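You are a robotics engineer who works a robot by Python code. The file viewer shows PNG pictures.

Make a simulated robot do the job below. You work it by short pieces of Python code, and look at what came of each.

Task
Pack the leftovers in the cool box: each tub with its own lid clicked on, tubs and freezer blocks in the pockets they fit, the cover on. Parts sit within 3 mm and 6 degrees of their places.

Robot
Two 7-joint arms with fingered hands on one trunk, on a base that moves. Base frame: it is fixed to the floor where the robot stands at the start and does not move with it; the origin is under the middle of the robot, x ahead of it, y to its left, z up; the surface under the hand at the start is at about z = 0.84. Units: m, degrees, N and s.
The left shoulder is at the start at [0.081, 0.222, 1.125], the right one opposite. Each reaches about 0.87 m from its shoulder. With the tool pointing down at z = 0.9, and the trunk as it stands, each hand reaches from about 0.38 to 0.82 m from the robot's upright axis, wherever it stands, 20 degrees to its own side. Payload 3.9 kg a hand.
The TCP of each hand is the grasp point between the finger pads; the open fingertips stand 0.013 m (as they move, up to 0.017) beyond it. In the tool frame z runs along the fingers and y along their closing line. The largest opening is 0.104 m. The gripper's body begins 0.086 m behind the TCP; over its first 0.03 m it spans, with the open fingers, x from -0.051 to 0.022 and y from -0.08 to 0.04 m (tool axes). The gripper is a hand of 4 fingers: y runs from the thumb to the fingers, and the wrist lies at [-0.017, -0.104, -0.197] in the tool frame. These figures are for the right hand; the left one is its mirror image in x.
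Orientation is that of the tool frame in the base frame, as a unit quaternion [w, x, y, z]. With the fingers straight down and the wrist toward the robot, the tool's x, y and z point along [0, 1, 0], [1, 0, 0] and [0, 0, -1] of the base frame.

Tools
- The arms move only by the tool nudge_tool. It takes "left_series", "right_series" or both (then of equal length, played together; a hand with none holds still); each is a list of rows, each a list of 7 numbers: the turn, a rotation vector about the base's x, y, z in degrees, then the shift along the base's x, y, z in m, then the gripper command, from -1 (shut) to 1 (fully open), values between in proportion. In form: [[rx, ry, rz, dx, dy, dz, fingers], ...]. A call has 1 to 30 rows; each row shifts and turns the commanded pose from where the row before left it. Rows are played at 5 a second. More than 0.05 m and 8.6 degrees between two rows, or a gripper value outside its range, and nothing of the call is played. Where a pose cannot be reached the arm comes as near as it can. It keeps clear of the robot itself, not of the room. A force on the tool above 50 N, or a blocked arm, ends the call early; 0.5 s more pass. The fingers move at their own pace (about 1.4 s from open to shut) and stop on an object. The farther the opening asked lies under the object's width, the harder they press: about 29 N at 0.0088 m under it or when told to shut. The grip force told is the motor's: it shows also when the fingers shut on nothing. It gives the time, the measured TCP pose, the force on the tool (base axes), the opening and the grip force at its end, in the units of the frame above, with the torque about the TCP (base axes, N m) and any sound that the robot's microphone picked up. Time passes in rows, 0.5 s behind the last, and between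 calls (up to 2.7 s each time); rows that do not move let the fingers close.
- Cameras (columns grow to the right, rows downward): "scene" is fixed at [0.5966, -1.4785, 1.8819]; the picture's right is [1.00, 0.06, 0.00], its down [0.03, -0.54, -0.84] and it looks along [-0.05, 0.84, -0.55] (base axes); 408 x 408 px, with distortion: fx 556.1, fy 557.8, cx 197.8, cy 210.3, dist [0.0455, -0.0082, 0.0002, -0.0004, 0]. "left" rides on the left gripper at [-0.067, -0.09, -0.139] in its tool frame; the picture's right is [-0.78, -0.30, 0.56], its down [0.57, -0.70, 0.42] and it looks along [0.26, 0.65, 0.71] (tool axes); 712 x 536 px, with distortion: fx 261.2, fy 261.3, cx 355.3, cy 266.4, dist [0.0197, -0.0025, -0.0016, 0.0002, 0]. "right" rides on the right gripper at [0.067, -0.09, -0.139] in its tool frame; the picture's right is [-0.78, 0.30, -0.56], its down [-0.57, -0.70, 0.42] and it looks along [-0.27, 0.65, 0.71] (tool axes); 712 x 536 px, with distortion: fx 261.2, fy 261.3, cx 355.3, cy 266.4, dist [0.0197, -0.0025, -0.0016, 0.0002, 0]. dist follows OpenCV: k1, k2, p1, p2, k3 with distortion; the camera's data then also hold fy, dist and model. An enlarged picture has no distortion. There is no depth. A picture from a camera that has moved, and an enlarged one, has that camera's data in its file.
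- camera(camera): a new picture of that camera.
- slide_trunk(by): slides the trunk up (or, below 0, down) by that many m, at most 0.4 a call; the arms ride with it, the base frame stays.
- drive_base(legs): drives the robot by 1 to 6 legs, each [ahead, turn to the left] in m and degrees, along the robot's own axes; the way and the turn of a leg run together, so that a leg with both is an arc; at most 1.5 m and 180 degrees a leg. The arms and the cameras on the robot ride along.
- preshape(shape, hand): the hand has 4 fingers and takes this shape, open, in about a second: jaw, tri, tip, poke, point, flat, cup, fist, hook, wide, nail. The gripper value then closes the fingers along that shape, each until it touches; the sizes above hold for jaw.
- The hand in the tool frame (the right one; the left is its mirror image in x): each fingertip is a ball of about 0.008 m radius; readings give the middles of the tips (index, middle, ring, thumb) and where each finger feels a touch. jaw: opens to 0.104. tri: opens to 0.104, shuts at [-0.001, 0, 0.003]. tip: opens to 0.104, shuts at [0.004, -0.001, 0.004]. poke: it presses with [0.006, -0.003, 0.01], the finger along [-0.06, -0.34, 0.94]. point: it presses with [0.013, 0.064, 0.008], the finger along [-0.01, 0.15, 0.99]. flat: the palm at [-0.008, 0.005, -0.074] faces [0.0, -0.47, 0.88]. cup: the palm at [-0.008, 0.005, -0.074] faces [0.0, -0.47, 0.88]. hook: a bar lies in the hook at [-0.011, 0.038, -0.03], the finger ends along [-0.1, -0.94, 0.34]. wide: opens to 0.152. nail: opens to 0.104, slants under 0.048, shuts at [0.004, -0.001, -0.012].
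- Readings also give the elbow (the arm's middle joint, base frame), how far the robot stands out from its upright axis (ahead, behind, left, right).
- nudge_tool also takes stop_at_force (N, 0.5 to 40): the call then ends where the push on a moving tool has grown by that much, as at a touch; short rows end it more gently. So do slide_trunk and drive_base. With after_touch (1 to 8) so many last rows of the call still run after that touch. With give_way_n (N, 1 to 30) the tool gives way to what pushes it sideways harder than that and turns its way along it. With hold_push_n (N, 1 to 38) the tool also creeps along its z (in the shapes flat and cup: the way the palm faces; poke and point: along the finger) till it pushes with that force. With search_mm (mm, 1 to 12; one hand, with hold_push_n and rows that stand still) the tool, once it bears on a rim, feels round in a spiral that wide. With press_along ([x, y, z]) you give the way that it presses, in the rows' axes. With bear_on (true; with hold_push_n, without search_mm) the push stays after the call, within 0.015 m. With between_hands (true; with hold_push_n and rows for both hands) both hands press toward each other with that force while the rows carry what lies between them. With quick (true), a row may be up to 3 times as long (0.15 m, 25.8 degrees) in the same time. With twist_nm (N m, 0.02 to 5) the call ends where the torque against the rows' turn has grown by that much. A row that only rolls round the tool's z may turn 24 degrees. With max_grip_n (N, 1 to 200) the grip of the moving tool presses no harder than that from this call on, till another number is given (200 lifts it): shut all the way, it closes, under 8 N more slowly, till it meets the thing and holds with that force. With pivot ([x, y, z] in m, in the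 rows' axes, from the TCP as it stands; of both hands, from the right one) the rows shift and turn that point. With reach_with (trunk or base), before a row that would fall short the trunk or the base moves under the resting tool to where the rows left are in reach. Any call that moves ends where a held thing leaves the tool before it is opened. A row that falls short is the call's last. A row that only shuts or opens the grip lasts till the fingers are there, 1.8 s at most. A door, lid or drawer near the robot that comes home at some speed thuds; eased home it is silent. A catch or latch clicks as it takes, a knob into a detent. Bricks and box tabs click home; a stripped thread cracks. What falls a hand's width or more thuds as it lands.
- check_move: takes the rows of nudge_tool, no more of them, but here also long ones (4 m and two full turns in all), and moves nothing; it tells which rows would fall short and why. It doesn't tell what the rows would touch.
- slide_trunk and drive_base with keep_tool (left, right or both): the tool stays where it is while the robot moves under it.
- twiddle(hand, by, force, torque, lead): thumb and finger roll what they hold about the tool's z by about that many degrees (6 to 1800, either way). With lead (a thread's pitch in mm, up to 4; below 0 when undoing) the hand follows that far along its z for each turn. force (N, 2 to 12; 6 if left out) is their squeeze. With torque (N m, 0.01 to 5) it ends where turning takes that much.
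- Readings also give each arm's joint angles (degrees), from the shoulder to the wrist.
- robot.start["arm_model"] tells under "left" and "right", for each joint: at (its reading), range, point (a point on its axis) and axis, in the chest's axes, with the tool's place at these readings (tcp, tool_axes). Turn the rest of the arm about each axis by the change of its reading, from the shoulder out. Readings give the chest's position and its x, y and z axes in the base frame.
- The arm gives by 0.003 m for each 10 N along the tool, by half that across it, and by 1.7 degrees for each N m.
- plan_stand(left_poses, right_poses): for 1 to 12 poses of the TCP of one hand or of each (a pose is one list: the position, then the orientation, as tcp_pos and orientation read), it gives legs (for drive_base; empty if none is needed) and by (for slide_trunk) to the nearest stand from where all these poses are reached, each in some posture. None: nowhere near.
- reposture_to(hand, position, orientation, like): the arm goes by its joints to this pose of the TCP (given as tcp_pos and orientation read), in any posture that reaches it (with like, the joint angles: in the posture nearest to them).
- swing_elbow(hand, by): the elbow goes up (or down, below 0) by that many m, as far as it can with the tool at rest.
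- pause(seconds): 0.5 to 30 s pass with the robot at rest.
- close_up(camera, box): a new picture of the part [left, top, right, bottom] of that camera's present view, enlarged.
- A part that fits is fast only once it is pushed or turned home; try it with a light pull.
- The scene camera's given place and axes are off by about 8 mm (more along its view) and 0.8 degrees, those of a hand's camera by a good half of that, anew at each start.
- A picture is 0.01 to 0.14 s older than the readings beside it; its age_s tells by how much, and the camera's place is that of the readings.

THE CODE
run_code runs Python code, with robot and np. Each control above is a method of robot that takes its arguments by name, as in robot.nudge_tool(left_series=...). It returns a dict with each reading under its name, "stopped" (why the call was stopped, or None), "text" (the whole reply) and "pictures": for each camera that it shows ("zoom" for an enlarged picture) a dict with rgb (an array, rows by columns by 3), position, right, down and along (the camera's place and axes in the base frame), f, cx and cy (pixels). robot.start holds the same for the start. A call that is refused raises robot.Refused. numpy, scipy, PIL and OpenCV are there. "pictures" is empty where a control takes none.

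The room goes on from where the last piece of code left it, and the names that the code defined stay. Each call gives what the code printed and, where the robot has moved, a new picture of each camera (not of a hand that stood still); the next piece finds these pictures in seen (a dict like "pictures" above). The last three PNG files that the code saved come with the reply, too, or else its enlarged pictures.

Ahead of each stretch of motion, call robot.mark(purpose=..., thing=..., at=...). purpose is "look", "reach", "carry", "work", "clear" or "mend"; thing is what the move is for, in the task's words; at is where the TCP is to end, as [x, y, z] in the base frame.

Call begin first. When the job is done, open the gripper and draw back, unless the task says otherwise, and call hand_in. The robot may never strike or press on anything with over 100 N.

Request:
begin()

```text
The code runs in /workdir/runs/start0.
time: 0.0
left_tcp_pos: [0.4673, 0.3859, 1.1755]
left_orientation: [0.0, 0.707, 0.707, 0.0]
left_force: [-0.2, 0.3, 0.3]
left_wrist_torque: [-0.02, 0.02, 0.0]
left_opening: 0.1038
left_finger_force: 0.0
left_shape: jaw
left_fingertips: [[-0.0123, 0.0591, 0.0036], [0.0112, 0.0599, 0.0042], [0.0349, 0.06, -0.0002], [-0.0003, -0.06, 0.0014]]
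left_joint angles: [32.6, 69.5, 22.0, 120.5, 75.9, -115.0, 30.8]
left_elbow: [0.1938, 0.4842, 1.0765]
right_tcp_pos: [0.5948, -0.1153, 1.1811]
right_orientation: [0.0, 0.707, 0.707, 0.0]
right_force: [0.2, -0.5, 0.5]
right_wrist_torque: [0.01, 0.02, 0.0]
right_opening: 0.1038
right_finger_force: 0.1
right_shape: jaw
right_fingertips: [[0.0119, 0.0588, 0.0025], [-0.0111, 0.0596, 0.0041], [-0.0351, 0.0596, -0.0001], [-0.0006, -0.0599, 0.0014]]
right_joint angles: [73.7, 40.0, -25.6, 103.8, 52.3, -115.2, 51.8]
right_elbow: [0.3573, -0.3286, 1.1202]
trunk travel left (down, up): [-0.575, 0.365]
robot x, y, heading: [-0.0005, 0.001, -0.3]
stands out: [0.672, 0.235, 0.563, 0.405]
chest position: [0.0009, -0.0002, 1.1232]
chest axes: [[1.0, 0.0, -0.0002], [0.0, 1.0, -0.0001], [0.0002, 0.0001, 1.0]]
at 0 s; pictures: scene, right, left
```

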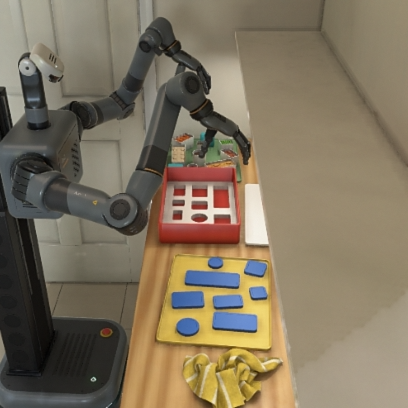

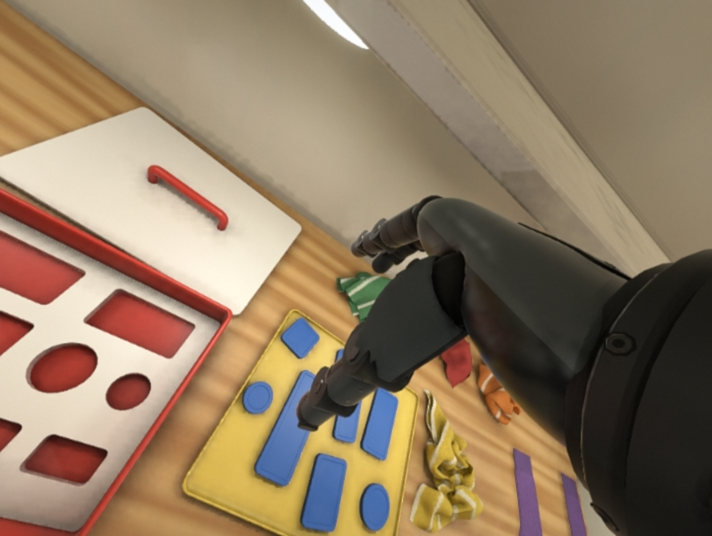

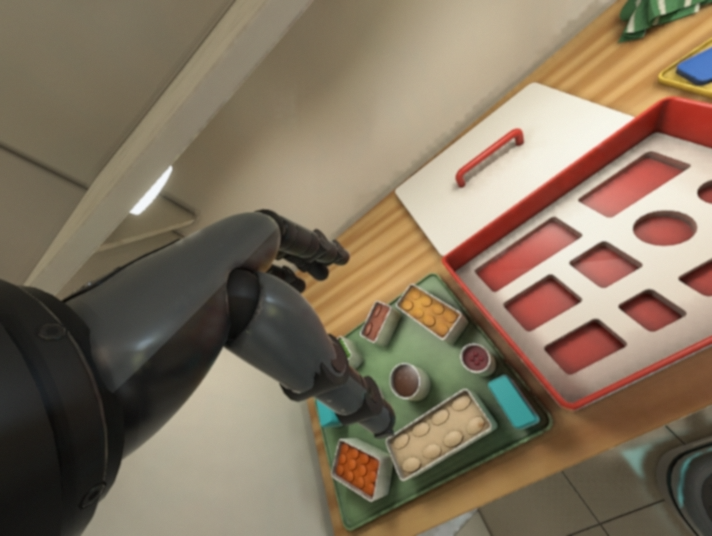

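```python
import numpy as np, cv2, json
from PIL import Image
print(robot.start.keys())
for k,v in robot.start['pictures'].items():
    print(k, {a:(b if a!='rgb' else b.shape) for a,b in v.items()})
print(robot.start['arm_model'])
r=robot.close_up(camera='scene', box=[140,110,300,270])
print(r['text'])
r2=robot.close_up(camera='scene', box=[140,230,300,390])
```

```text
dict_keys(['stopped', 'text', 'time', 'left_tcp_pos', 'left_orientation', 'left_force', 'left_wrist_torque', 'left_opening', 'left_finger_force', 'left_shape', 'left_fingertips', 'left_joint angles', 'left_elbow', 'right_tcp_pos', 'right_orientation', 'right_force', 'right_wrist_torque', 'right_opening', 'right_finger_force', 'right_shape', 'right_fingertips', 'right_joint angles', 'right_elbow', 'trunk travel left (down, up)', 'robot x, y, heading', 'stands out', 'chest position', 'chest axes', 'pictures', 'arm_model'])
scene {'position': array([ 0.5966, -1.4785,  1.8819]), 'right': array([0.998 , 0.0633, 0.    ]), 'down': array([ 0.0345, -0.5439, -0.8385]), 'along': array([-0.0531,  0.8368, -0.545 ]), 'f': 556.1, 'cx': 197.8, 'cy': 210.3, 'fy': 557.8, 'dist': array([ 0.0455, -0.0082,  0.0002, -0.0004,  0.    ]), 'model': 'radial', 'age_s': 0.017, 'rgb': (408, 408, 3)}
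right {'position': array([ 0.5057, -0.0491,  1.321 ]), 'right': array([ 0.2969, -0.7753,  0.5574]), 'down': array([-0.7008, -0.5734, -0.4243]), 'along': array([ 0.6486, -0.2646, -0.7137]), 'f': 261.2, 'cx': 355.3, 'cy': 266.4, 'fy': 261.3, 'dist': array([ 0.0197, -0.0025, -0.0016,  0.0002,  0.    ]), 'model': 'radial', 'age_s': 0.029, 'rgb': (536, 712, 3)}
left {'position': array([0.3783, 0.3186, 1.3163]), 'right': array([-0.2966, -0.7765, -0.556 ]), 'down': array([-0.7014,  0.5722, -0.4251]), 'along': array([ 0.6482,  0.2639, -0.7143]), 'f': 261.2, 'cx': 355.3, 'cy': 266.4, 'fy': 261.3, 'dist': array([ 0.0197, -0.0025, -0.0016,  0.0002,  0.    ]), 'model': 'radial', 'age_s': 0.024, 'rgb': (536, 712, 3)}
{'left': {'at': [32.6, 69.49, 22.05, 120.54, 75.94, -115.03, 30.76], 'range': [[-66.0, 170.0], [-23.0, 147.0], [-147.0, 147.0], [2.0, 144.0], [-164.0, 164.0], [-115.0, 115.0], [-172.0, 172.0]], 'point': [[0.0698, 0.1534, 0.0001], [0.0809, 0.222, 0.0032], [0.1094, 0.3008, -0.0192], [0.1946, 0.4845, -0.0481], [0.2525, 0.4572, 0.0451], [0.3627, 0.4027, 0.251], [0.3958, 0.4027, 0.2071]], 'axis': [[0.0001, -0.9553, -0.2956], [0.8423, -0.1593, 0.5149], [-0.3295, -0.9082, 0.2581], [0.7115, -0.4186, -0.5644], [-0.3671, 0.4635, -0.8065], [-0.4084, -0.8593, -0.308], [-0.602, -0.0001, 0.7985]], 'slides': [False, False, False, False, False, False, False], 'tcp': [0.4672, 0.3859, 0.0545], 'tool_axes': [[-0.0001, 1.0, 0.0001], [1.0, 0.0001, 0.0002], [0.0002, 0.0001, -1.0]]}, 'right': {'at': [73.68, 39.98, -25.64, 103.81, 52.31, -115.17, 51.8], 'range': [[-66.0, 170.0], [-23.0, 147.0], [-147.0, 147.0], [2.0, 144.0], [-164.0, 164.0], [-115.0, 115.0], [-172.0, 172.0]], 'point': [[0.0698, -0.1537, 0.0001], [0.0895, -0.2188, 0.0142], [0.1663, -0.2575, 0.0026], [0.3577, -0.3294, -0.0045], [0.4071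, -0.2603, 0.0702], [0.49, -0.1335, 0.256], [0.5231, -0.1335, 0.2121]], 'axis': [[-0.0001, -0.9554, 0.2954], [-0.2808, -0.2835, -0.9169], [0.8848, -0.4466, -0.1329], [-0.2137, -0.6423, 0.736], [0.191, 0.7114, 0.6763], [0.6274, -0.6183, 0.4733], [0.602, -0.0003, -0.7985]], 'slides': [False, False, False, False, False, False, False], 'tcp': [0.5945, -0.1167, 0.0595], 'tool_axes': [[0.0001, 1.0, -0.0002], [1.0, -0.0001, 0.0002], [0.0002, -0.0002, -1.0]]}}
2.55 times; it has an f, cx and cy of its own
at 0 s; pictures: 002_zoom.png, 003_zoom.png
```

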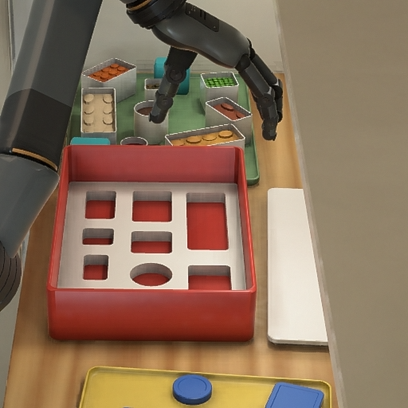

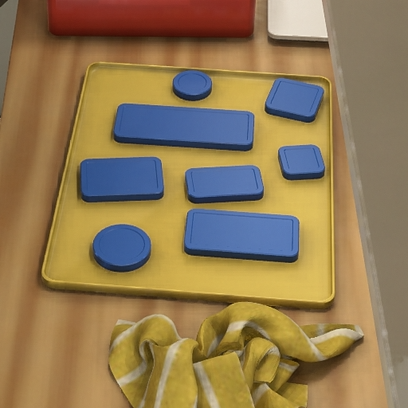

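```python
Z={}
Z['L1']=robot.close_up(camera='left', box=[300,260,570,536])['pictures']['zoom']
Z['L2']=robot.close_up(camera='left', box=[430,80,712,420])['pictures']['zoom']
Z['S1']=robot.close_up(camera='scene', box=[160,120,250,180])['pictures']['zoom']
for k,v in Z.items(): print(k,{a:(b if a!='rgb' else b.shape) for a,b in v.items()})
```

```text
L1 {'position': array([0.3783, 0.3186, 1.3163]), 'right': array([-0.2966, -0.7765, -0.556 ]), 'down': array([-0.7014,  0.5722, -0.4251]), 'along': array([ 0.6482,  0.2639, -0.7143]), 'f': 516.8, 'cx': 200.8, 'cy': 12.5, 'age_s': 0.024, 'rgb': (539, 712, 3)}
L2 {'position': array([0.3783, 0.3186, 1.3163]), 'right': array([-0.2966, -0.7765, -0.556 ]), 'down': array([-0.7014,  0.5722, -0.4251]), 'along': array([ 0.6482,  0.2639, -0.7143]), 'f': 418.2, 'cx': 146.6, 'cy': 294.2, 'age_s': 0.024, 'rgb': (539, 712, 3)}
S1 {'position': array([ 0.5966, -1.4785,  1.8819]), 'right': array([0.998 , 0.0633, 0.    ]), 'down': array([ 0.0345, -0.5439, -0.8385]), 'along': array([-0.0531,  0.8368, -0.545 ]), 'f': 2520.0, 'cx': 171.3, 'cy': 476.1, 'age_s': 0.017, 'rgb': (408, 408, 3)}
at 0 s; pictures: 004_zoom.png, 005_zoom.png, 006_zoom.png
```

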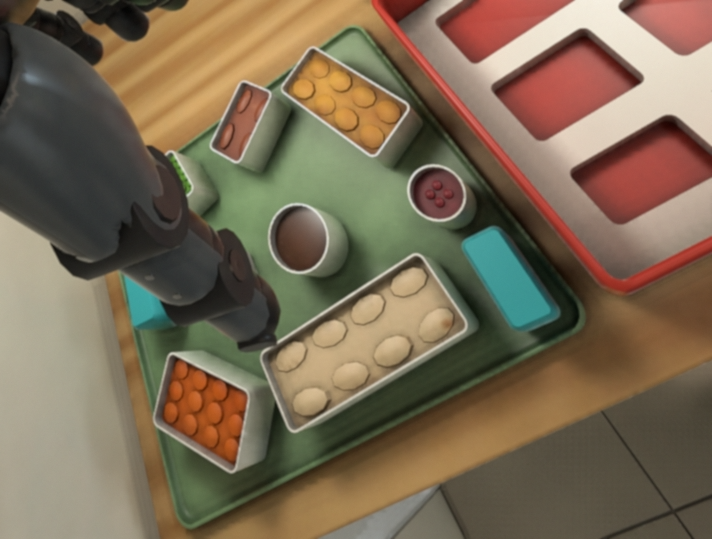

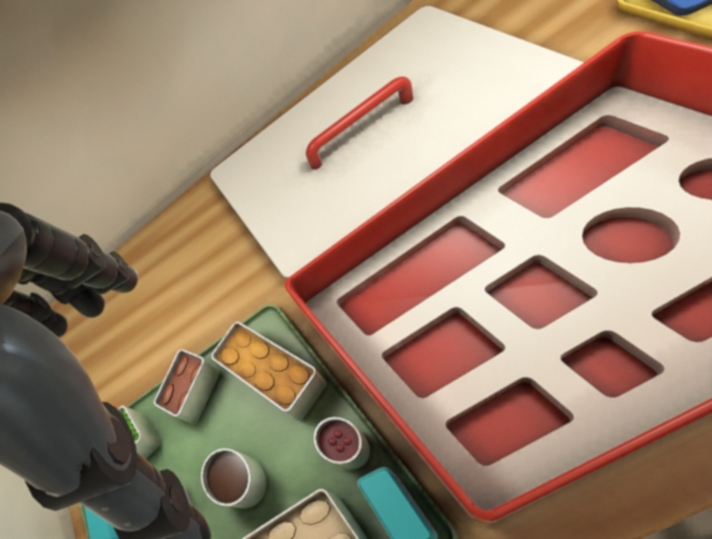

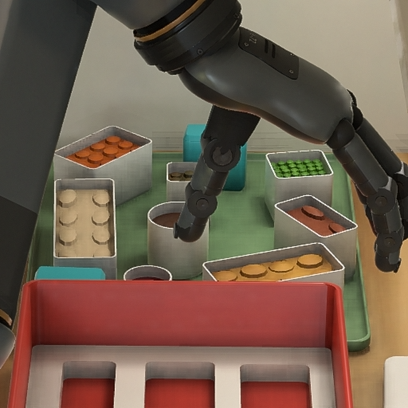

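```python
Z['R1']=robot.close_up(camera='right', box=[170,290,440,536])['pictures']['zoom']
Z['R2']=robot.close_up(camera='right', box=[0,180,270,536])['pictures']['zoom']
Z['R3']=robot.close_up(camera='right', box=[0,80,330,330])['pictures']['zoom']
```

```text
at 0 s; pictures: 007_zoom.png, 008_zoom.png, 009_zoom.png
```

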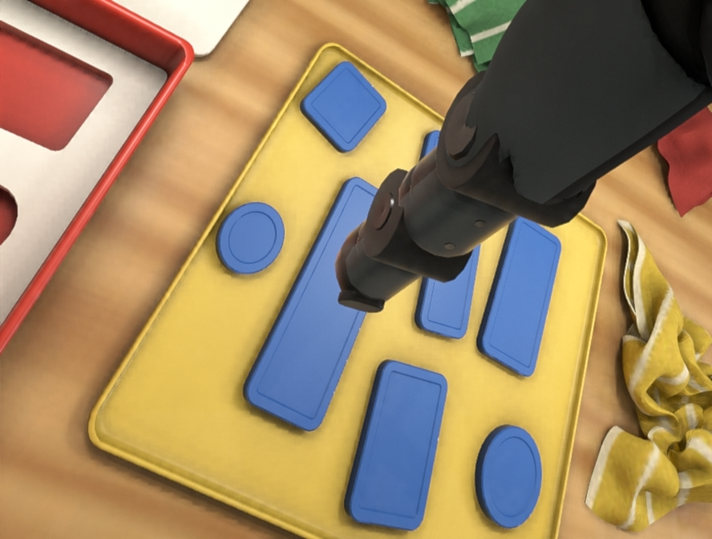

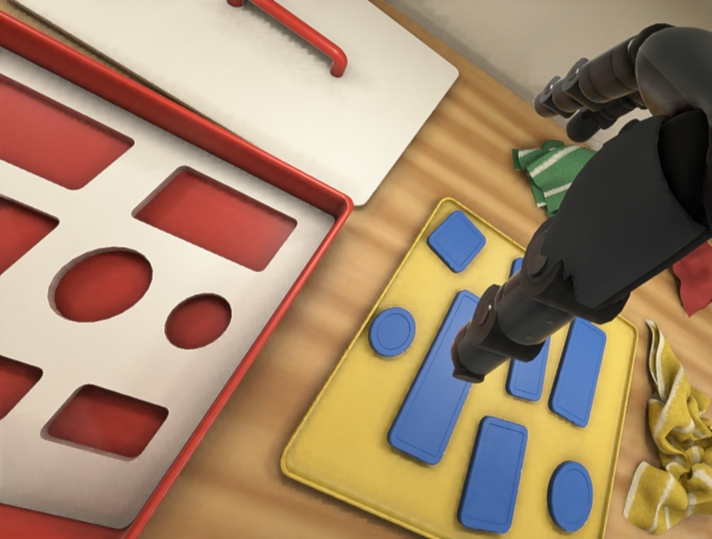

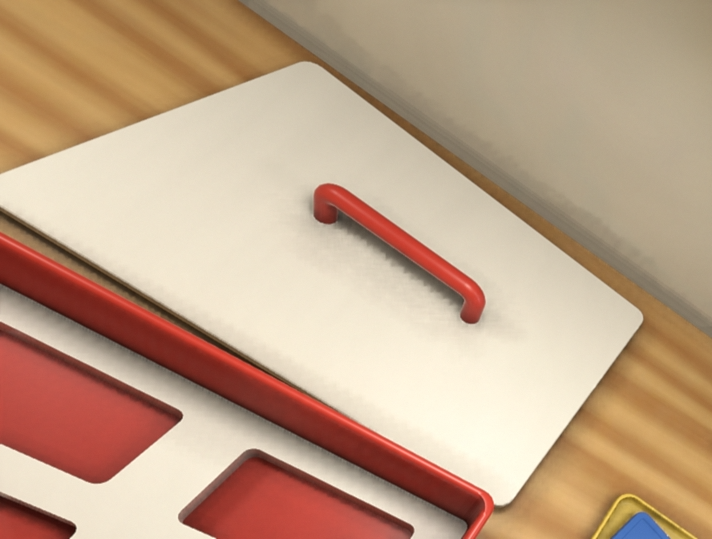

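```python
import os, pickle
from scipy.spatial.transform import Rotation as Rot
def camR(p): 
    R=np.array([p['right'],p['down'],p['along']],float)
    u,s,vt=np.linalg.svd(R); return u@vt
def proj(p,X):
    X=np.asarray(X,float); c=(X-p['position'])@camR(p).T
    x=c[...,0]/c[...,2]; y=c[...,1]/c[...,2]
    if 'dist' in p:
        k1,k2,p1,p2,k3=p['dist']; r2=x*x+y*y; d=1+k1*r2+k2*r2*r2+k3*r2**3
        x,y=x*d+2*p1*x*y+p2*(r2+2*x*x), y*d+p1*(r2+2*y*y)+2*p2*x*y
    return np.stack([p['f']*x+p['cx'],p.get('fy',p['f'])*y+p['cy']],-1)
def ray(p,uv):
    uv=np.asarray(uv,float).reshape(-1,2)
    if 'dist' in p:
        K=np.array([[p['f'],0,p['cx']],[0,p.get('fy',p['f']),p['cy']],[0,0,1]])
        n=cv2.undistortPointsIter(uv.reshape(-1,1,2),K,np.array(p['dist'],float),None,None,(3,50,1e-9)).reshape(-1,2)
    else: n=(uv-[p['cx'],p['cy']])/p['f']
    d=np.c_[n,np.ones(len(n))]@camR(p); return d/np.linalg.norm(d,axis=1,keepdims=True)
def onz(p,uv,z):
    d=ray(p,uv); t=(z-p['position'][2])/d[:,2]; return p['position']+d*t[:,None]
def tri(obs):
    A=np.zeros((3,3));b=np.zeros(3)
    for p,uv in obs:
        d=ray(p,uv)[0]; M=np.eye(3)-np.outer(d,d); A+=M; b+=M@p['position']
    X=np.linalg.solve(A,b); return X,[np.round(proj(p,X)-uv,1) for p,uv in obs]
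def rect(ps,z,x0,x1,y0,y1,s=0.0005,grid=0.05):
    # image: up = +x, left = +y
    if isinstance(ps,dict): ps=[ps]
    xs=np.arange(x1,x0,-s); ys=np.arange(y1,y0,-s)
    X=np.stack([*np.meshgrid(xs,ys,indexing='ij'),np.full((len(xs),len(ys)),z)],-1)
    out=np.zeros(X.shape,np.uint8)
    for p in ps:
        uv=proj(p,X).astype(np.float32); h,w=p['rgb'].shape[:2]
        ok=(uv[...,0]>=0)&(uv[...,0]<=w-1)&(uv[...,1]>=0)&(uv[...,1]<=h-1)&(((X-p['position'])@p['along'])>0)
        im=cv2.remap(np.ascontiguousarray(p['rgb']),uv[...,0],uv[...,1],cv2.INTER_CUBIC)
        out[ok]=im[ok]
    if grid:
        for x in np.arange(np.ceil(x0/grid)*grid,x1,grid):
            r=int(round((x1-x)/s)); cv2.line(out,(0,r),(12,r),(255,255,255),1); cv2.putText(out,'%.2f'%x,(14,r+4),0,0.4,(255,255,255),1)
        for y in np.arange(np.ceil(y0/grid)*grid,y1,grid):
            c=int(round((y1-y)/s)); cv2.line(out,(c,0),(c,12),(255,255,255),1); cv2.putText(out,'%.2f'%y,(c-14,24),0,0.4,(255,255,255),1)
    return out
def save(n,im): Image.fromarray(im).save(n)
def tiles(cam,box,zoom=3):
    W,H=(408,408) if cam=='scene' else (712,536)
    w,h=W/zoom,H/zoom; out=[]
    nx=int(np.ceil((box[2]-box[0])/(w*0.92))); ny=int(np.ceil((box[3]-box[1])/(h*0.92)))
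    for l in (np.linspace(box[0],box[2]-w,nx) if nx>1 else [(box[0]+box[2]-w)/2]):
        for t in (np.linspace(box[1],box[3]-h,ny) if ny>1 else [(box[1]+box[3]-h)/2]):
            l=min(max(l,0),W-w); t=min(max(t,0),H-h)
            out.append(robot.close_up(camera=cam,box=[int(l),int(t),int(l+w),int(t+h)])['pictures']['zoom'])
    return out
def mosaic(ts):
    # join undistorted tiles of one camera into one undistorted picture
    f=np.median([t['f'] for t in ts])
    b=np.array([[-t['cx']/t['f'],-t['cy']/t['f'],(t['rgb'].shape[1]-1-t['cx'])/t['f'],(t['rgb'].shape[0]-1-t['cy'])/t['f']] for t in ts])
    cx=-b[:,0].min()*f; cy=-b[:,1].min()*f; W=int(b[:,2].max()*f+cx); H=int(b[:,3].max()*f+cy)
    acc=np.zeros((H,W,3)); ws=np.zeros((H,W))
    for t in ts:
        k=f/t['f']; M=np.array([[k,0,cx-k*t['cx']],[0,k,cy-k*t['cy']]])
        h,w=t['rgb'].shape[:2]
        wt=np.minimum.outer(np.minimum(np.arange(h),np.arange(h)[::-1]),np.minimum(np.arange(w),np.arange(w)[::-1])).astype(np.float32); wt=np.clip(wt-1,0,20)
        im=cv2.warpAffine(np.ascontiguousarray(t['rgb']),M,(W,H),flags=cv2.INTER_CUBIC); wt=cv2.warpAffine(wt,M,(W,H))
        acc+=im*wt[...,None]; ws+=wt
    o={k:ts[0][k] for k in ('position','right','down','along')}
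    o.update(f=f,cx=cx,cy=cy,rgb=(acc/np.maximum(ws,1e-6)[...,None]).astype(np.uint8)); return o
P0=robot.start['pictures']
S0=mosaic(tiles('scene',[140,120,300,370],5))
L0=mosaic(tiles('left',[290,70,712,536],3))
R0=mosaic(tiles('right',[0,90,450,536],3))
print(S0['rgb'].shape,L0['rgb'].shape,R0['rgb'].shape)
save('S0.png',S0['rgb']);save('L0.png',L0['rgb']);save('R0.png',R0['rgb'])
```

```text
(1253, 803, 3) (1397, 1256, 3) (1340, 1343, 3)
at 0 s; pictures: S0.png, L0.png, R0.png
```

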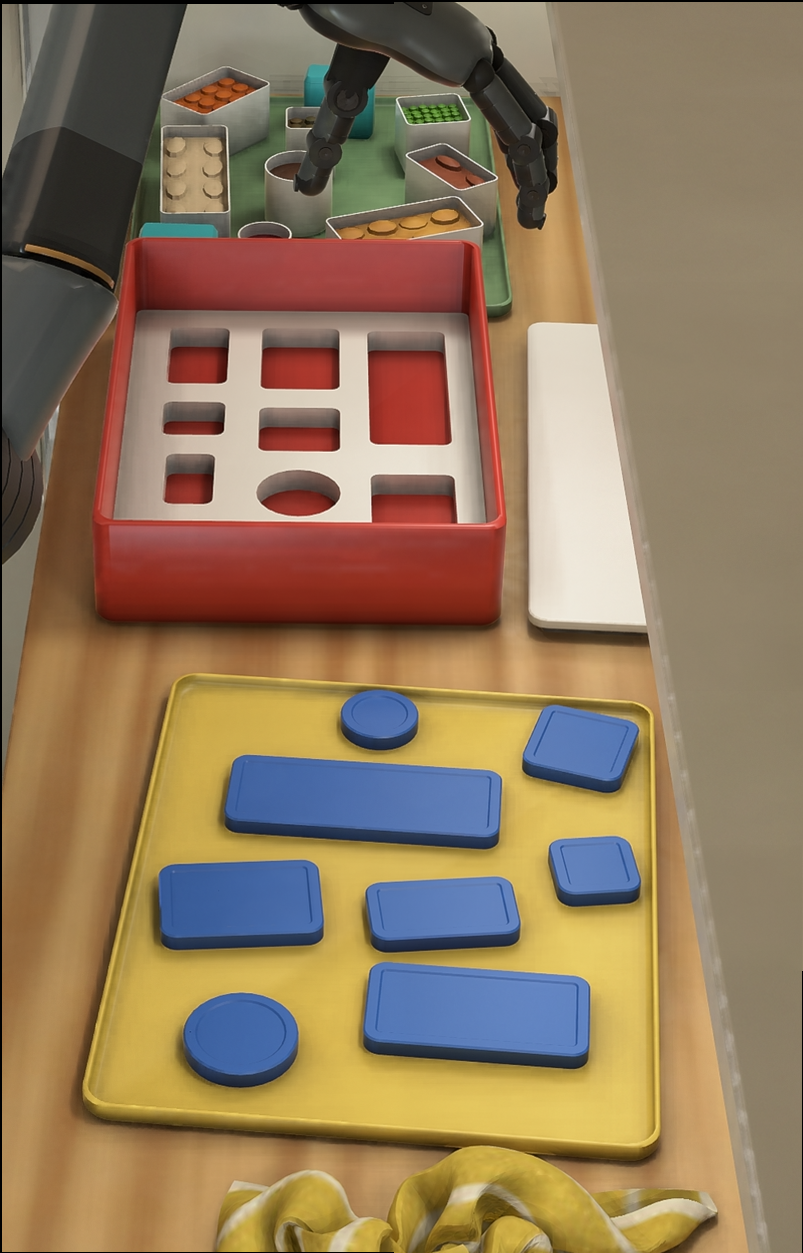

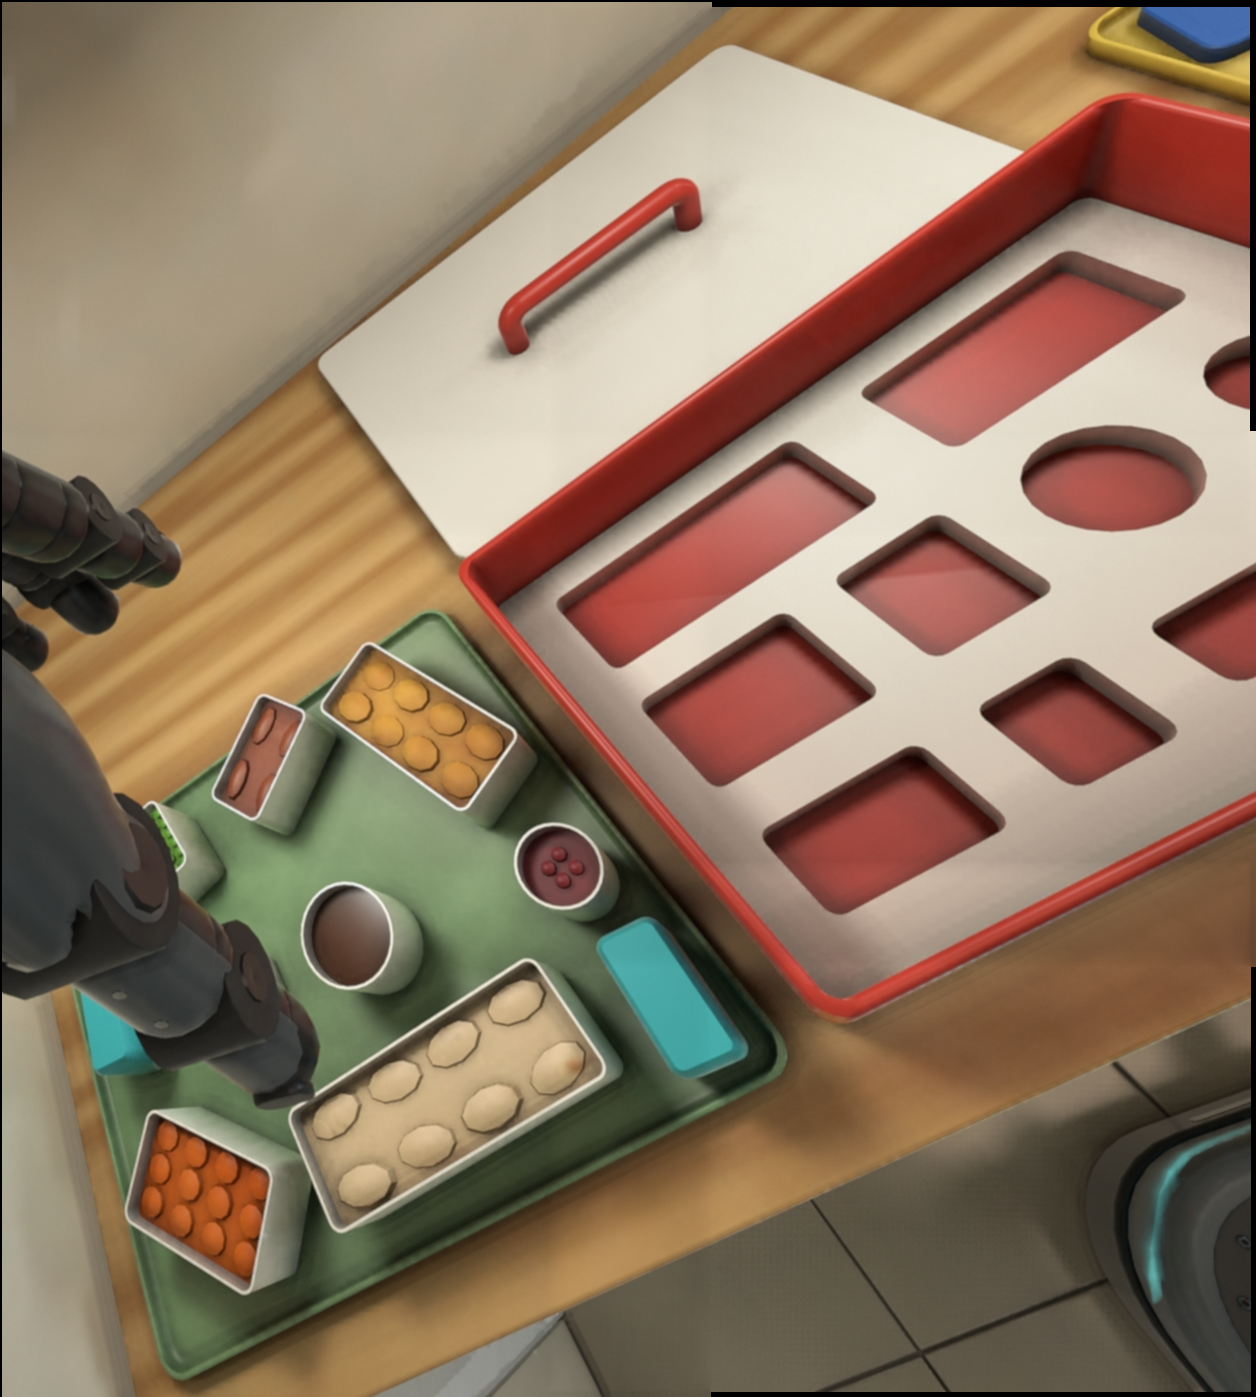

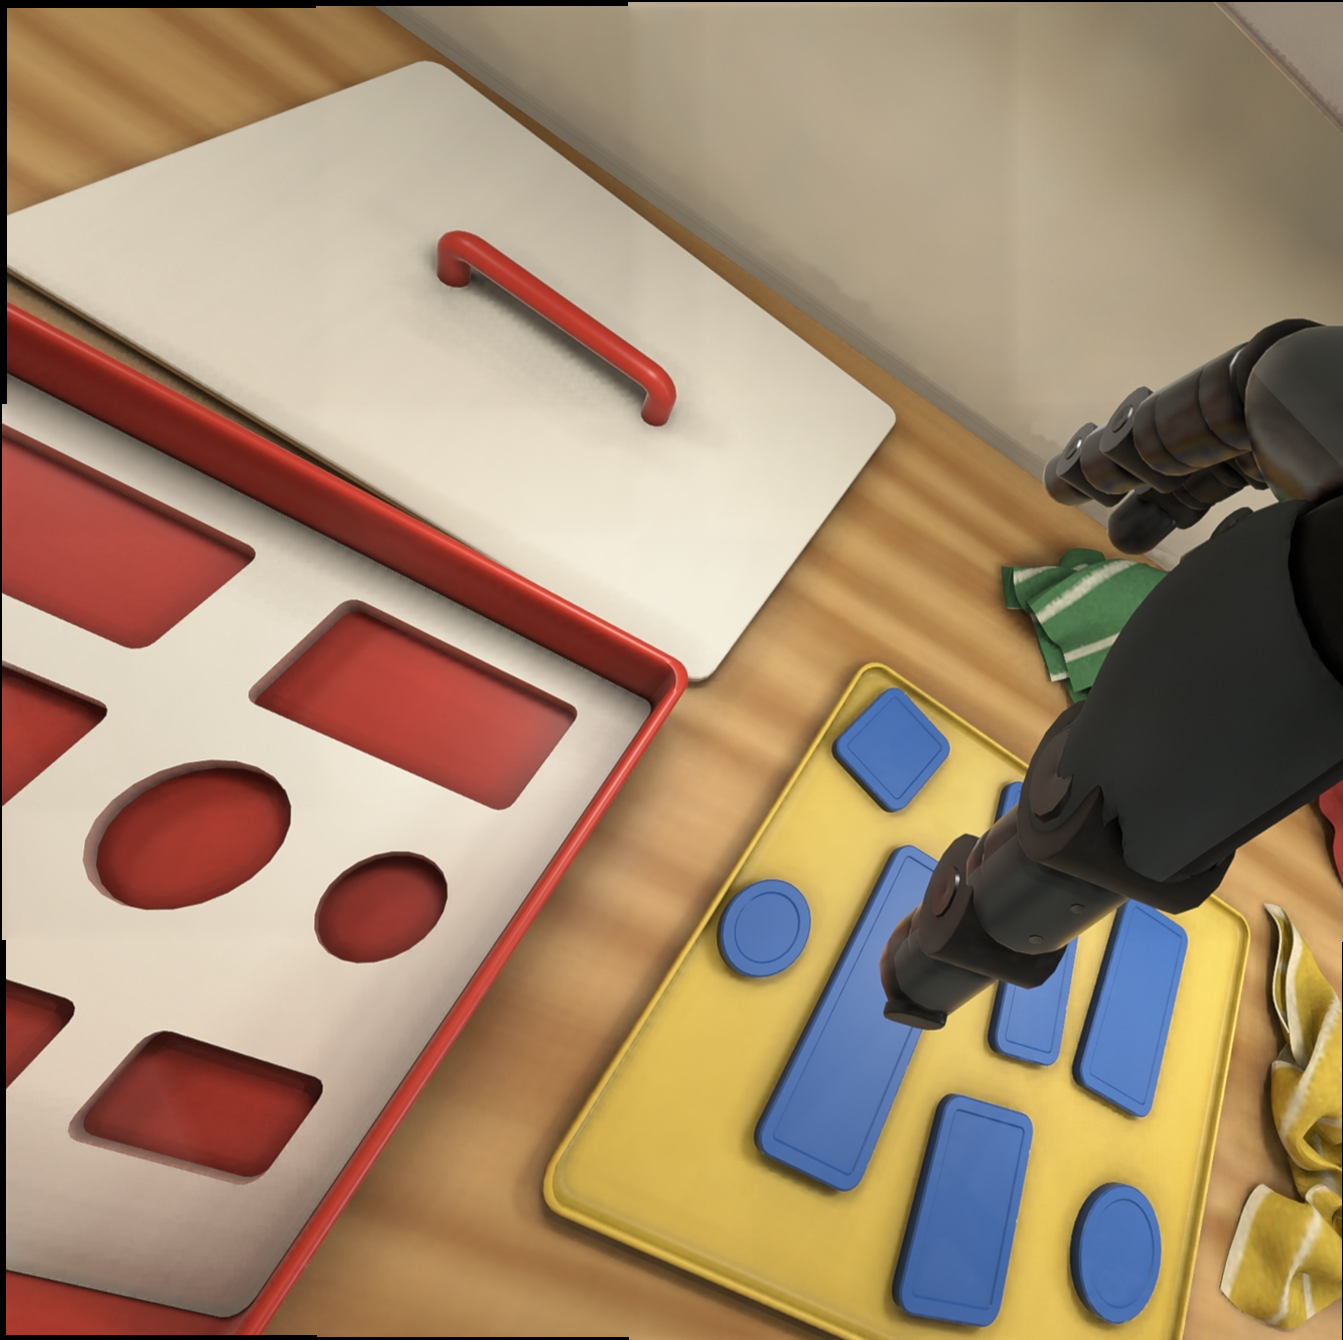

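```python
for name,obs in {
 'rim far right':[(L0,(1118,100)),(R0,(680,672)),(S0,(499,521))],
 'rim far left':[(L0,(468,568)),(S0,(472,243))],
 'rim near left':[(L0,(843,1008)),(S0,(133,243))],
 'big round':[(L0,(1113,478)),(R0,(187,835)),(S0,(298,493))],
 'crk pocket fl':[(L0,(860,393)),(R0,(355,598)),(S0,(455,475))],
 'crk pocket nl':[(L0,(955,447)),(R0,(248,697)),(S0,(372,475))],
 'handle r':[(L0,(686,188)),(R0,(668,385))],
 'handle l':[(L0,(508,316)),(R0,(450,242))],
 'cover fr':[(L0,(730,42)),(R0,(898,415))],
 'cover fl':[(L0,(317,364)),(R0,(430,58))],
 'lid small round':[(R0,(765,927)),(S0,(380,713))],
 'lid big round':[(R0,(1118,1252)),(S0,(241,1033))],
 'lid sq':[(R0,(891,748)),(S0,(581,742))],
 'gravy':[(L0,(347,935)),(S0,(298,166))],
 'crackers':[(L0,(420,726)),(S0,(405,222))],
 'saus':[(L0,(259,757)),(S0,(451,166))],
 'carrot':[(L0,(200,1200)),(S0,(216,95))],
 'berries':[(L0,(559,866)),(S0,(265,234))],
 }.items():
    X,e=tri(obs); print(name,np.round(X,4),e)
```

```text
rim far right [ 0.6455 -0.0478  0.9124] [array([11.1,  1.6]), array([-9.5, 15.2]), array([18.3, -6.4])]
rim far left [0.6225 0.3082 0.9136] [array([14.3, 11. ]), array([11.4, -7.6])]
rim near left [0.3789 0.2974 0.9054] [array([25.9, 26.5]), array([13.6, -0.7])]
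big round [0.516  0.0641 0.8525] [array([12.5, 11. ]), array([-7.9, 19.5]), array([19.1, -5.4])]
crk pocket fl [0.6196 0.0906 0.8547] [array([10. ,  4.7]), array([-12. ,  15.7]), array([18.9, -6.6])]
crk pocket nl [0.5654 0.0882 0.8538] [array([12.7,  8.3]), array([-11.9,  18.5]), array([20.7, -6.3])]
handle r [0.8059 0.0577 0.8833] [array([-4.7, -3.2]), array([-2.2,  5.7])]
handle l [0.802  0.1884 0.8881] [array([-1.1, -0.8]), array([-0.6,  1.6])]
cover fr [ 0.9257 -0.0633  0.8544] [array([-2.8, -2. ]), array([-1.2,  3.1])]
cover fl [0.9321 0.3079 0.8545] [array([-3.1, -2.7]), array([-1.6,  5.3])]
lid small round [ 0.5756 -0.1608  0.8446] [array([-8.3, 19.5]), array([15.8, -2.3])]
lid big round [ 0.5126 -0.4317  0.843 ] [array([-2.7, 19.3]), array([16. ,  0.2])]
lid sq [ 0.694  -0.1791  0.8457] [array([-5.5, 14.7]), array([14.9, -5.5])]
gravy [0.489  0.4713 0.887 ] [array([15.6, 18. ]), array([13.6, -5.7])]
crackers [0.5713 0.3815 0.888 ] [array([11.1,  9.9]), array([ 9.3, -5.2])]
saus [0.6061 0.4764 0.8905] [array([13.5, 11.6]), array([11.3, -8.4])]
carrot [0.4125 0.6107 0.877 ] [array([11.7, 21.5]), array([12.6, -3.6])]
berries [0.4708 0.3582 0.886 ] [array([17.8, 18.3]), array([13.6, -4.1])]
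at 0 s; pictures: none, as the robot has not moved
```

```python
import time
from scipy.optimize import least_squares
CAL={'scene':np.zeros(6),'left':np.zeros(6),'right':np.zeros(6)}
S0['cam']='scene';L0['cam']='left';R0['cam']='right'
def cor(p,c=None,extra=None):
    c=CAL[p['cam']] if c is None else c
    R=camR(p); q=dict(p)
    q['position']=np.array(p['position'])+c[:3]@R
    R2=Rot.from_rotvec(c[3:]).as_matrix().T@R
    if extra is not None:
        q['position']=q['position']+extra[:3]; R2=R2@Rot.from_rotvec(extra[3:]).as_matrix().T
    q['right'],q['down'],q['along']=R2; return q
PTS={
 'rim far right':[(L0,(1118,100)),(R0,(680,672)),(S0,(499,521))],
 'rim far left':[(L0,(468,568)),(S0,(472,243))],
 'rim near left':[(L0,(843,1008)),(S0,(133,243))],
 'big round':[(L0,(1113,478)),(R0,(187,835)),(S0,(298,493))],
 'crk pocket fl':[(L0,(862,393)),(R0,(355,600)),(S0,(454,477))],
 'crk pocket nl':[(L0,(955,445)),(R0,(250,697)),(S0,(373,477))],
 'crk pocket fr':[(L0,(1072,252)),(R0,(576,713))],
 'crk pocket nr':[(L0,(1184,295)),(R0,(501,808))],
 'long nr':[(L0,(875,497)),(R0,(136,647)),(S0,(372,441))],
 'long fr':[(L0,(791,443)),(R0,(254,553)),(S0,(449,442))],
 'handle r':[(L0,(686,188)),(R0,(668,385))],
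 'handle l':[(L0,(508,316)),(R0,(450,242))],
 'cover fr':[(L0,(730,46)),(R0,(894,416))],
 'cover fl':[(L0,(320,364)),(R0,(430,62))],
 'lid small round':[(R0,(765,927)),(S0,(380,713))],
 'lid big round':[(R0,(1118,1252)),(S0,(241,1033))],
 'lid sq':[(R0,(891,748)),(S0,(581,742))],
 'gravy':[(L0,(347,935)),(S0,(298,166))],
 'crackers':[(L0,(420,726)),(S0,(405,222))],
 'saus':[(L0,(259,757)),(S0,(451,166))],
 'carrot':[(L0,(200,1200)),(S0,(216,95))],
 'berries':[(L0,(559,866)),(S0,(265,234))],
 }
names=list(PTS); X0=np.array([tri(PTS[n])[0] for n in names])
SIG={'scene':np.r_[[.008,.008,.012],[np.radians(.7)]*3],'left':np.r_[[.0035]*3,[np.radians(.35)]*3],'right':np.r_[[.0035]*3,[np.radians(.35)]*3]}
cams=['scene','left','right']
def res(v):
    C={c:v[6*i:6*i+6] for i,c in enumerate(cams)}; X=v[18:].reshape(-1,3); r=[]
    pc={id(p):cor(p,C[p['cam']]) for p in (S0,L0,R0)}
    for n,x in zip(names,X):
        for p,uv in PTS[n]: r+=list((proj(pc[id(p)],x)-uv)/1.5)
    for c in cams: r+=list(C[c]/SIG[c])
    return np.array(r)
s=least_squares(res,np.r_[np.zeros(18),X0.ravel()],loss='soft_l1',x_scale=0.003)
for i,c in enumerate(cams): CAL[c]=s.x[6*i:6*i+6]; print(c,np.round(CAL[c][:3]*1000,1),np.round(np.degrees(CAL[c][3:]),2))
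for n,x in zip(names,s.x[18:].reshape(-1,3)): print(n,np.round(x,4),[np.round(proj(cor(p),x)-uv,1) for p,uv in PTS[n]])
save('a.png',np.vstack([rect(cor(L0),0.856,0.36,0.68,-0.08,0.34),rect(cor(R0),0.856,0.36,0.68,-0.08,0.34)]))
save('b.png',np.hstack([rect(cor(L0),0.887,0.34,0.70,0.30,0.70),rect(cor(S0),0.887,0.34,0.70,0.30,0.70)]))
save('c.png',np.hstack([rect(cor(R0),0.853,0.42,0.76,-0.50,-0.10),rect(cor(S0),0.853,0.42,0.76,-0.50,-0.10)]))
```

```text
scene [3.7 0.7 2.3] [ 0.27  0.46 -0.02]
left [-1.6 -0.3 -2. ] [ 0.23  0.1  -0.11]
right [-0.7  1.4  1.6] [-0.08  0.02 -0.03]
rim far right [ 0.6505 -0.0486  0.9171] [array([-1.8, -1.4]), array([-0.1,  1. ]), array([-1.5,  0.4])]
rim far left [0.634  0.3095 0.9171] [array([-0., -0.]), array([-0.,  0.])]
rim near left [0.389  0.2981 0.9146] [array([-0.1, -0.1]), array([-0.4,  0. ])]
big round [0.5217 0.0636 0.8596] [array([-0.2,  0.7]), array([0.8, 0.2]), array([-0.5, -1.5])]
crk pocket fl [0.6251 0.0888 0.8583] [array([ 0.2, -0.6]), array([-0.7, -0.2]), array([0.4, 0.8])]
crk pocket nl [0.5722 0.0867 0.8587] [array([1. , 1.4]), array([ 0.2, -0.2]), array([ 1.9, -0.7])]
crk pocket fr [ 0.6274 -0.0197  0.8602] [array([-0.4, -0.4]), array([-0.1,  0.6])]
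crk pocket nr [ 0.5766 -0.0203  0.8612] [array([0.4, 0.4]), array([ 0.1, -0.6])]
long nr [0.5699 0.1287 0.8604] [array([0.8, 1.1]), array([ 0.2, -0.2]), array([ 1.6, -0.7])]
long fr [0.6219 0.1308 0.8594] [array([ 0.5, -0.3]), array([-0.6, -0.1]), array([1.2, 0.5])]
handle r [0.8039 0.0556 0.8867] [array([-1.7, -1.2]), array([-0.5,  2.4])]
handle l [0.8007 0.1858 0.8901] [array([2.2, 1.4]), array([ 0.5, -1.9])]
cover fr [ 0.9184 -0.0619  0.8594] [array([0.1, 0.1]), array([ 0.1, -0.2])]
cover fl [0.9291 0.3033 0.8558] [array([-0.7, -0.5]), array([-0.3,  0.6])]
lid small round [ 0.5831 -0.1591  0.8513] [array([ 0., -0.]), array([-0.,  0.])]
lid big round [ 0.5196 -0.4267  0.8482] [array([-0.1,  0.3]), array([0.4, 0. ])]
lid sq [ 0.7013 -0.1775  0.8497] [array([ 0.3, -1. ]), array([-1. ,  0.3])]
gravy [0.5001 0.4729 0.8924] [array([0.4, 0.4]), array([ 1. , -0.3])]
crackers [0.5803 0.3826 0.8928] [array([-1.1, -1. ]), array([-5.7,  0.9])]
saus [0.6186 0.4804 0.8926] [array([0.4, 0.3]), array([ 0.5, -0.4])]
carrot [0.4235 0.6087 0.8857] [array([-0.4, -0.4]), array([-1.3,  0.3])]
berries [0.4811 0.359  0.8926] [array([0., 0.]), array([ 0.1, -0. ])]
at 0 s; pictures: a.png, b.png, c.png
```

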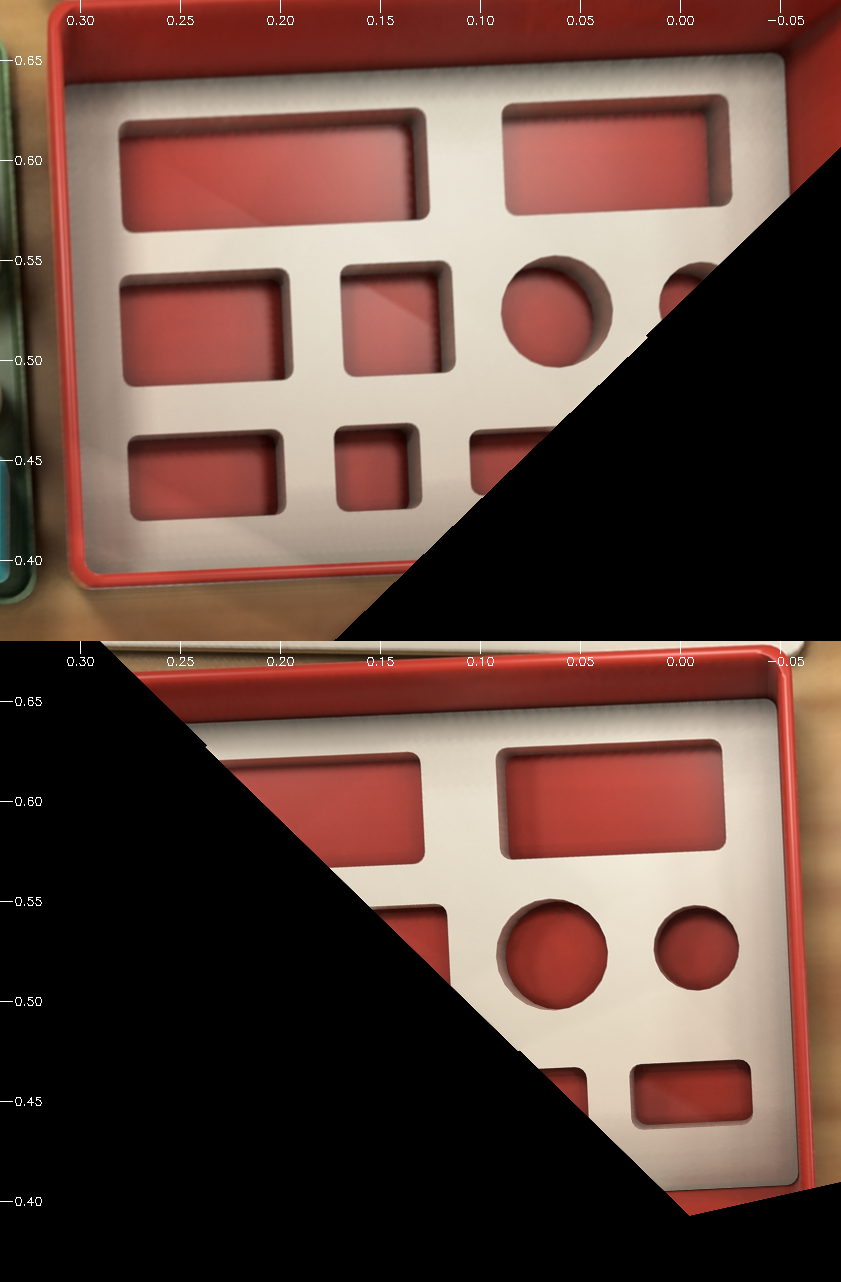

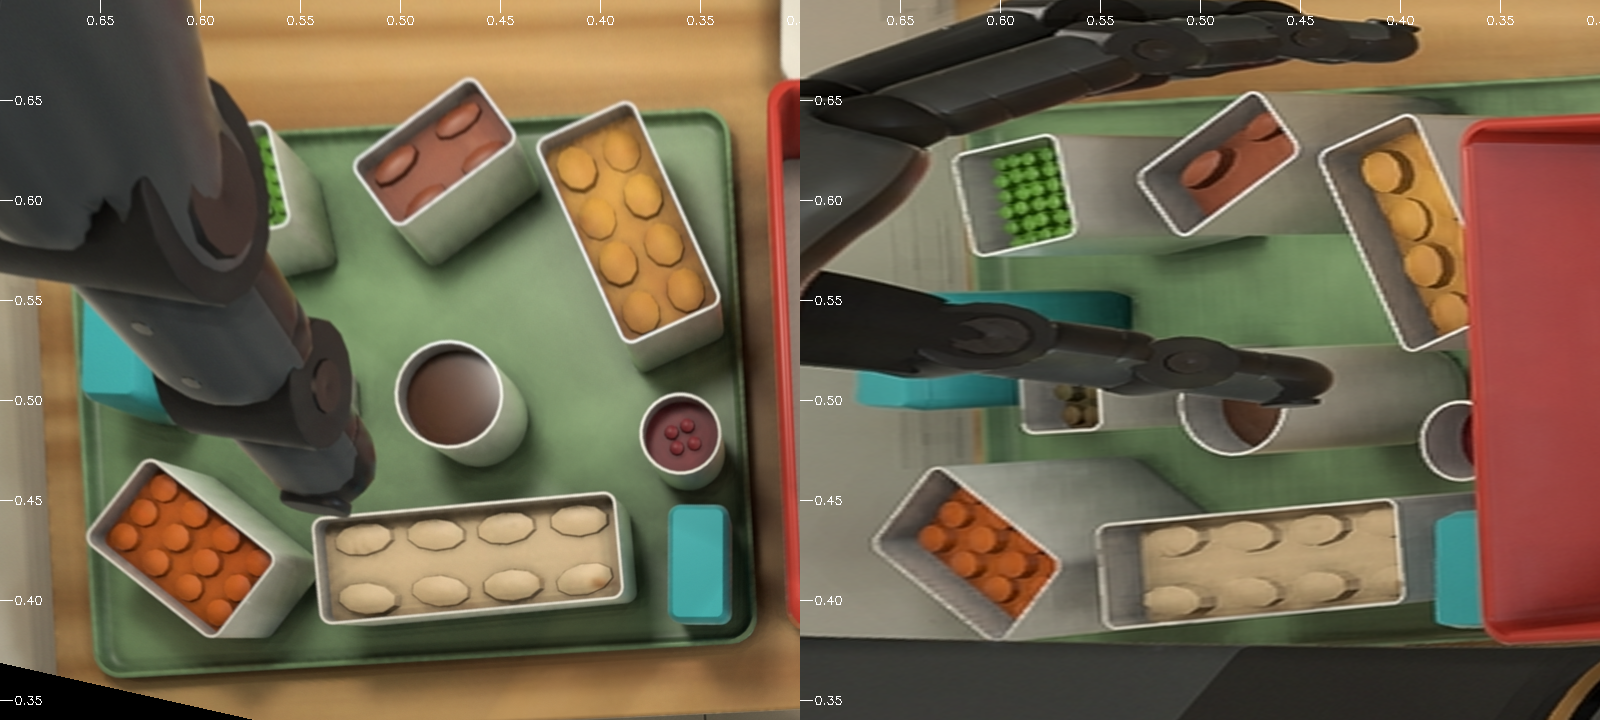

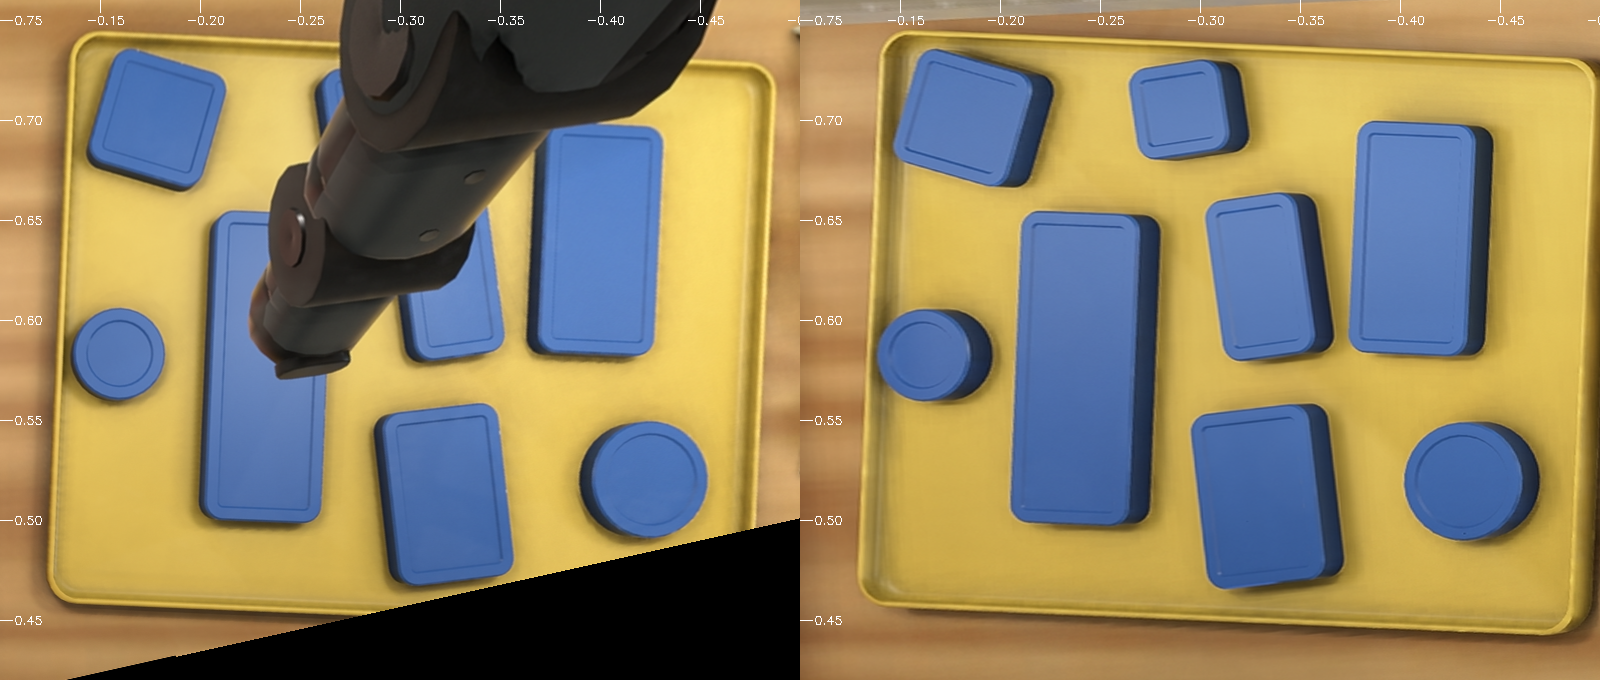

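```python
for k in P0: P0[k]['cam']=k
def up(p,k=2): return cv2.resize(np.ascontiguousarray(p['rgb']),None,fx=k,fy=k,interpolation=cv2.INTER_CUBIC)
SF=mosaic(tiles('scene',[0,0,408,408],3)); SF['cam']='scene'
save('a.png',SF['rgb']); save('b.png',up(P0['left'])); save('c.png',up(P0['right']))
```

```text
at 0 s; pictures: a.png, b.png, c.png
```

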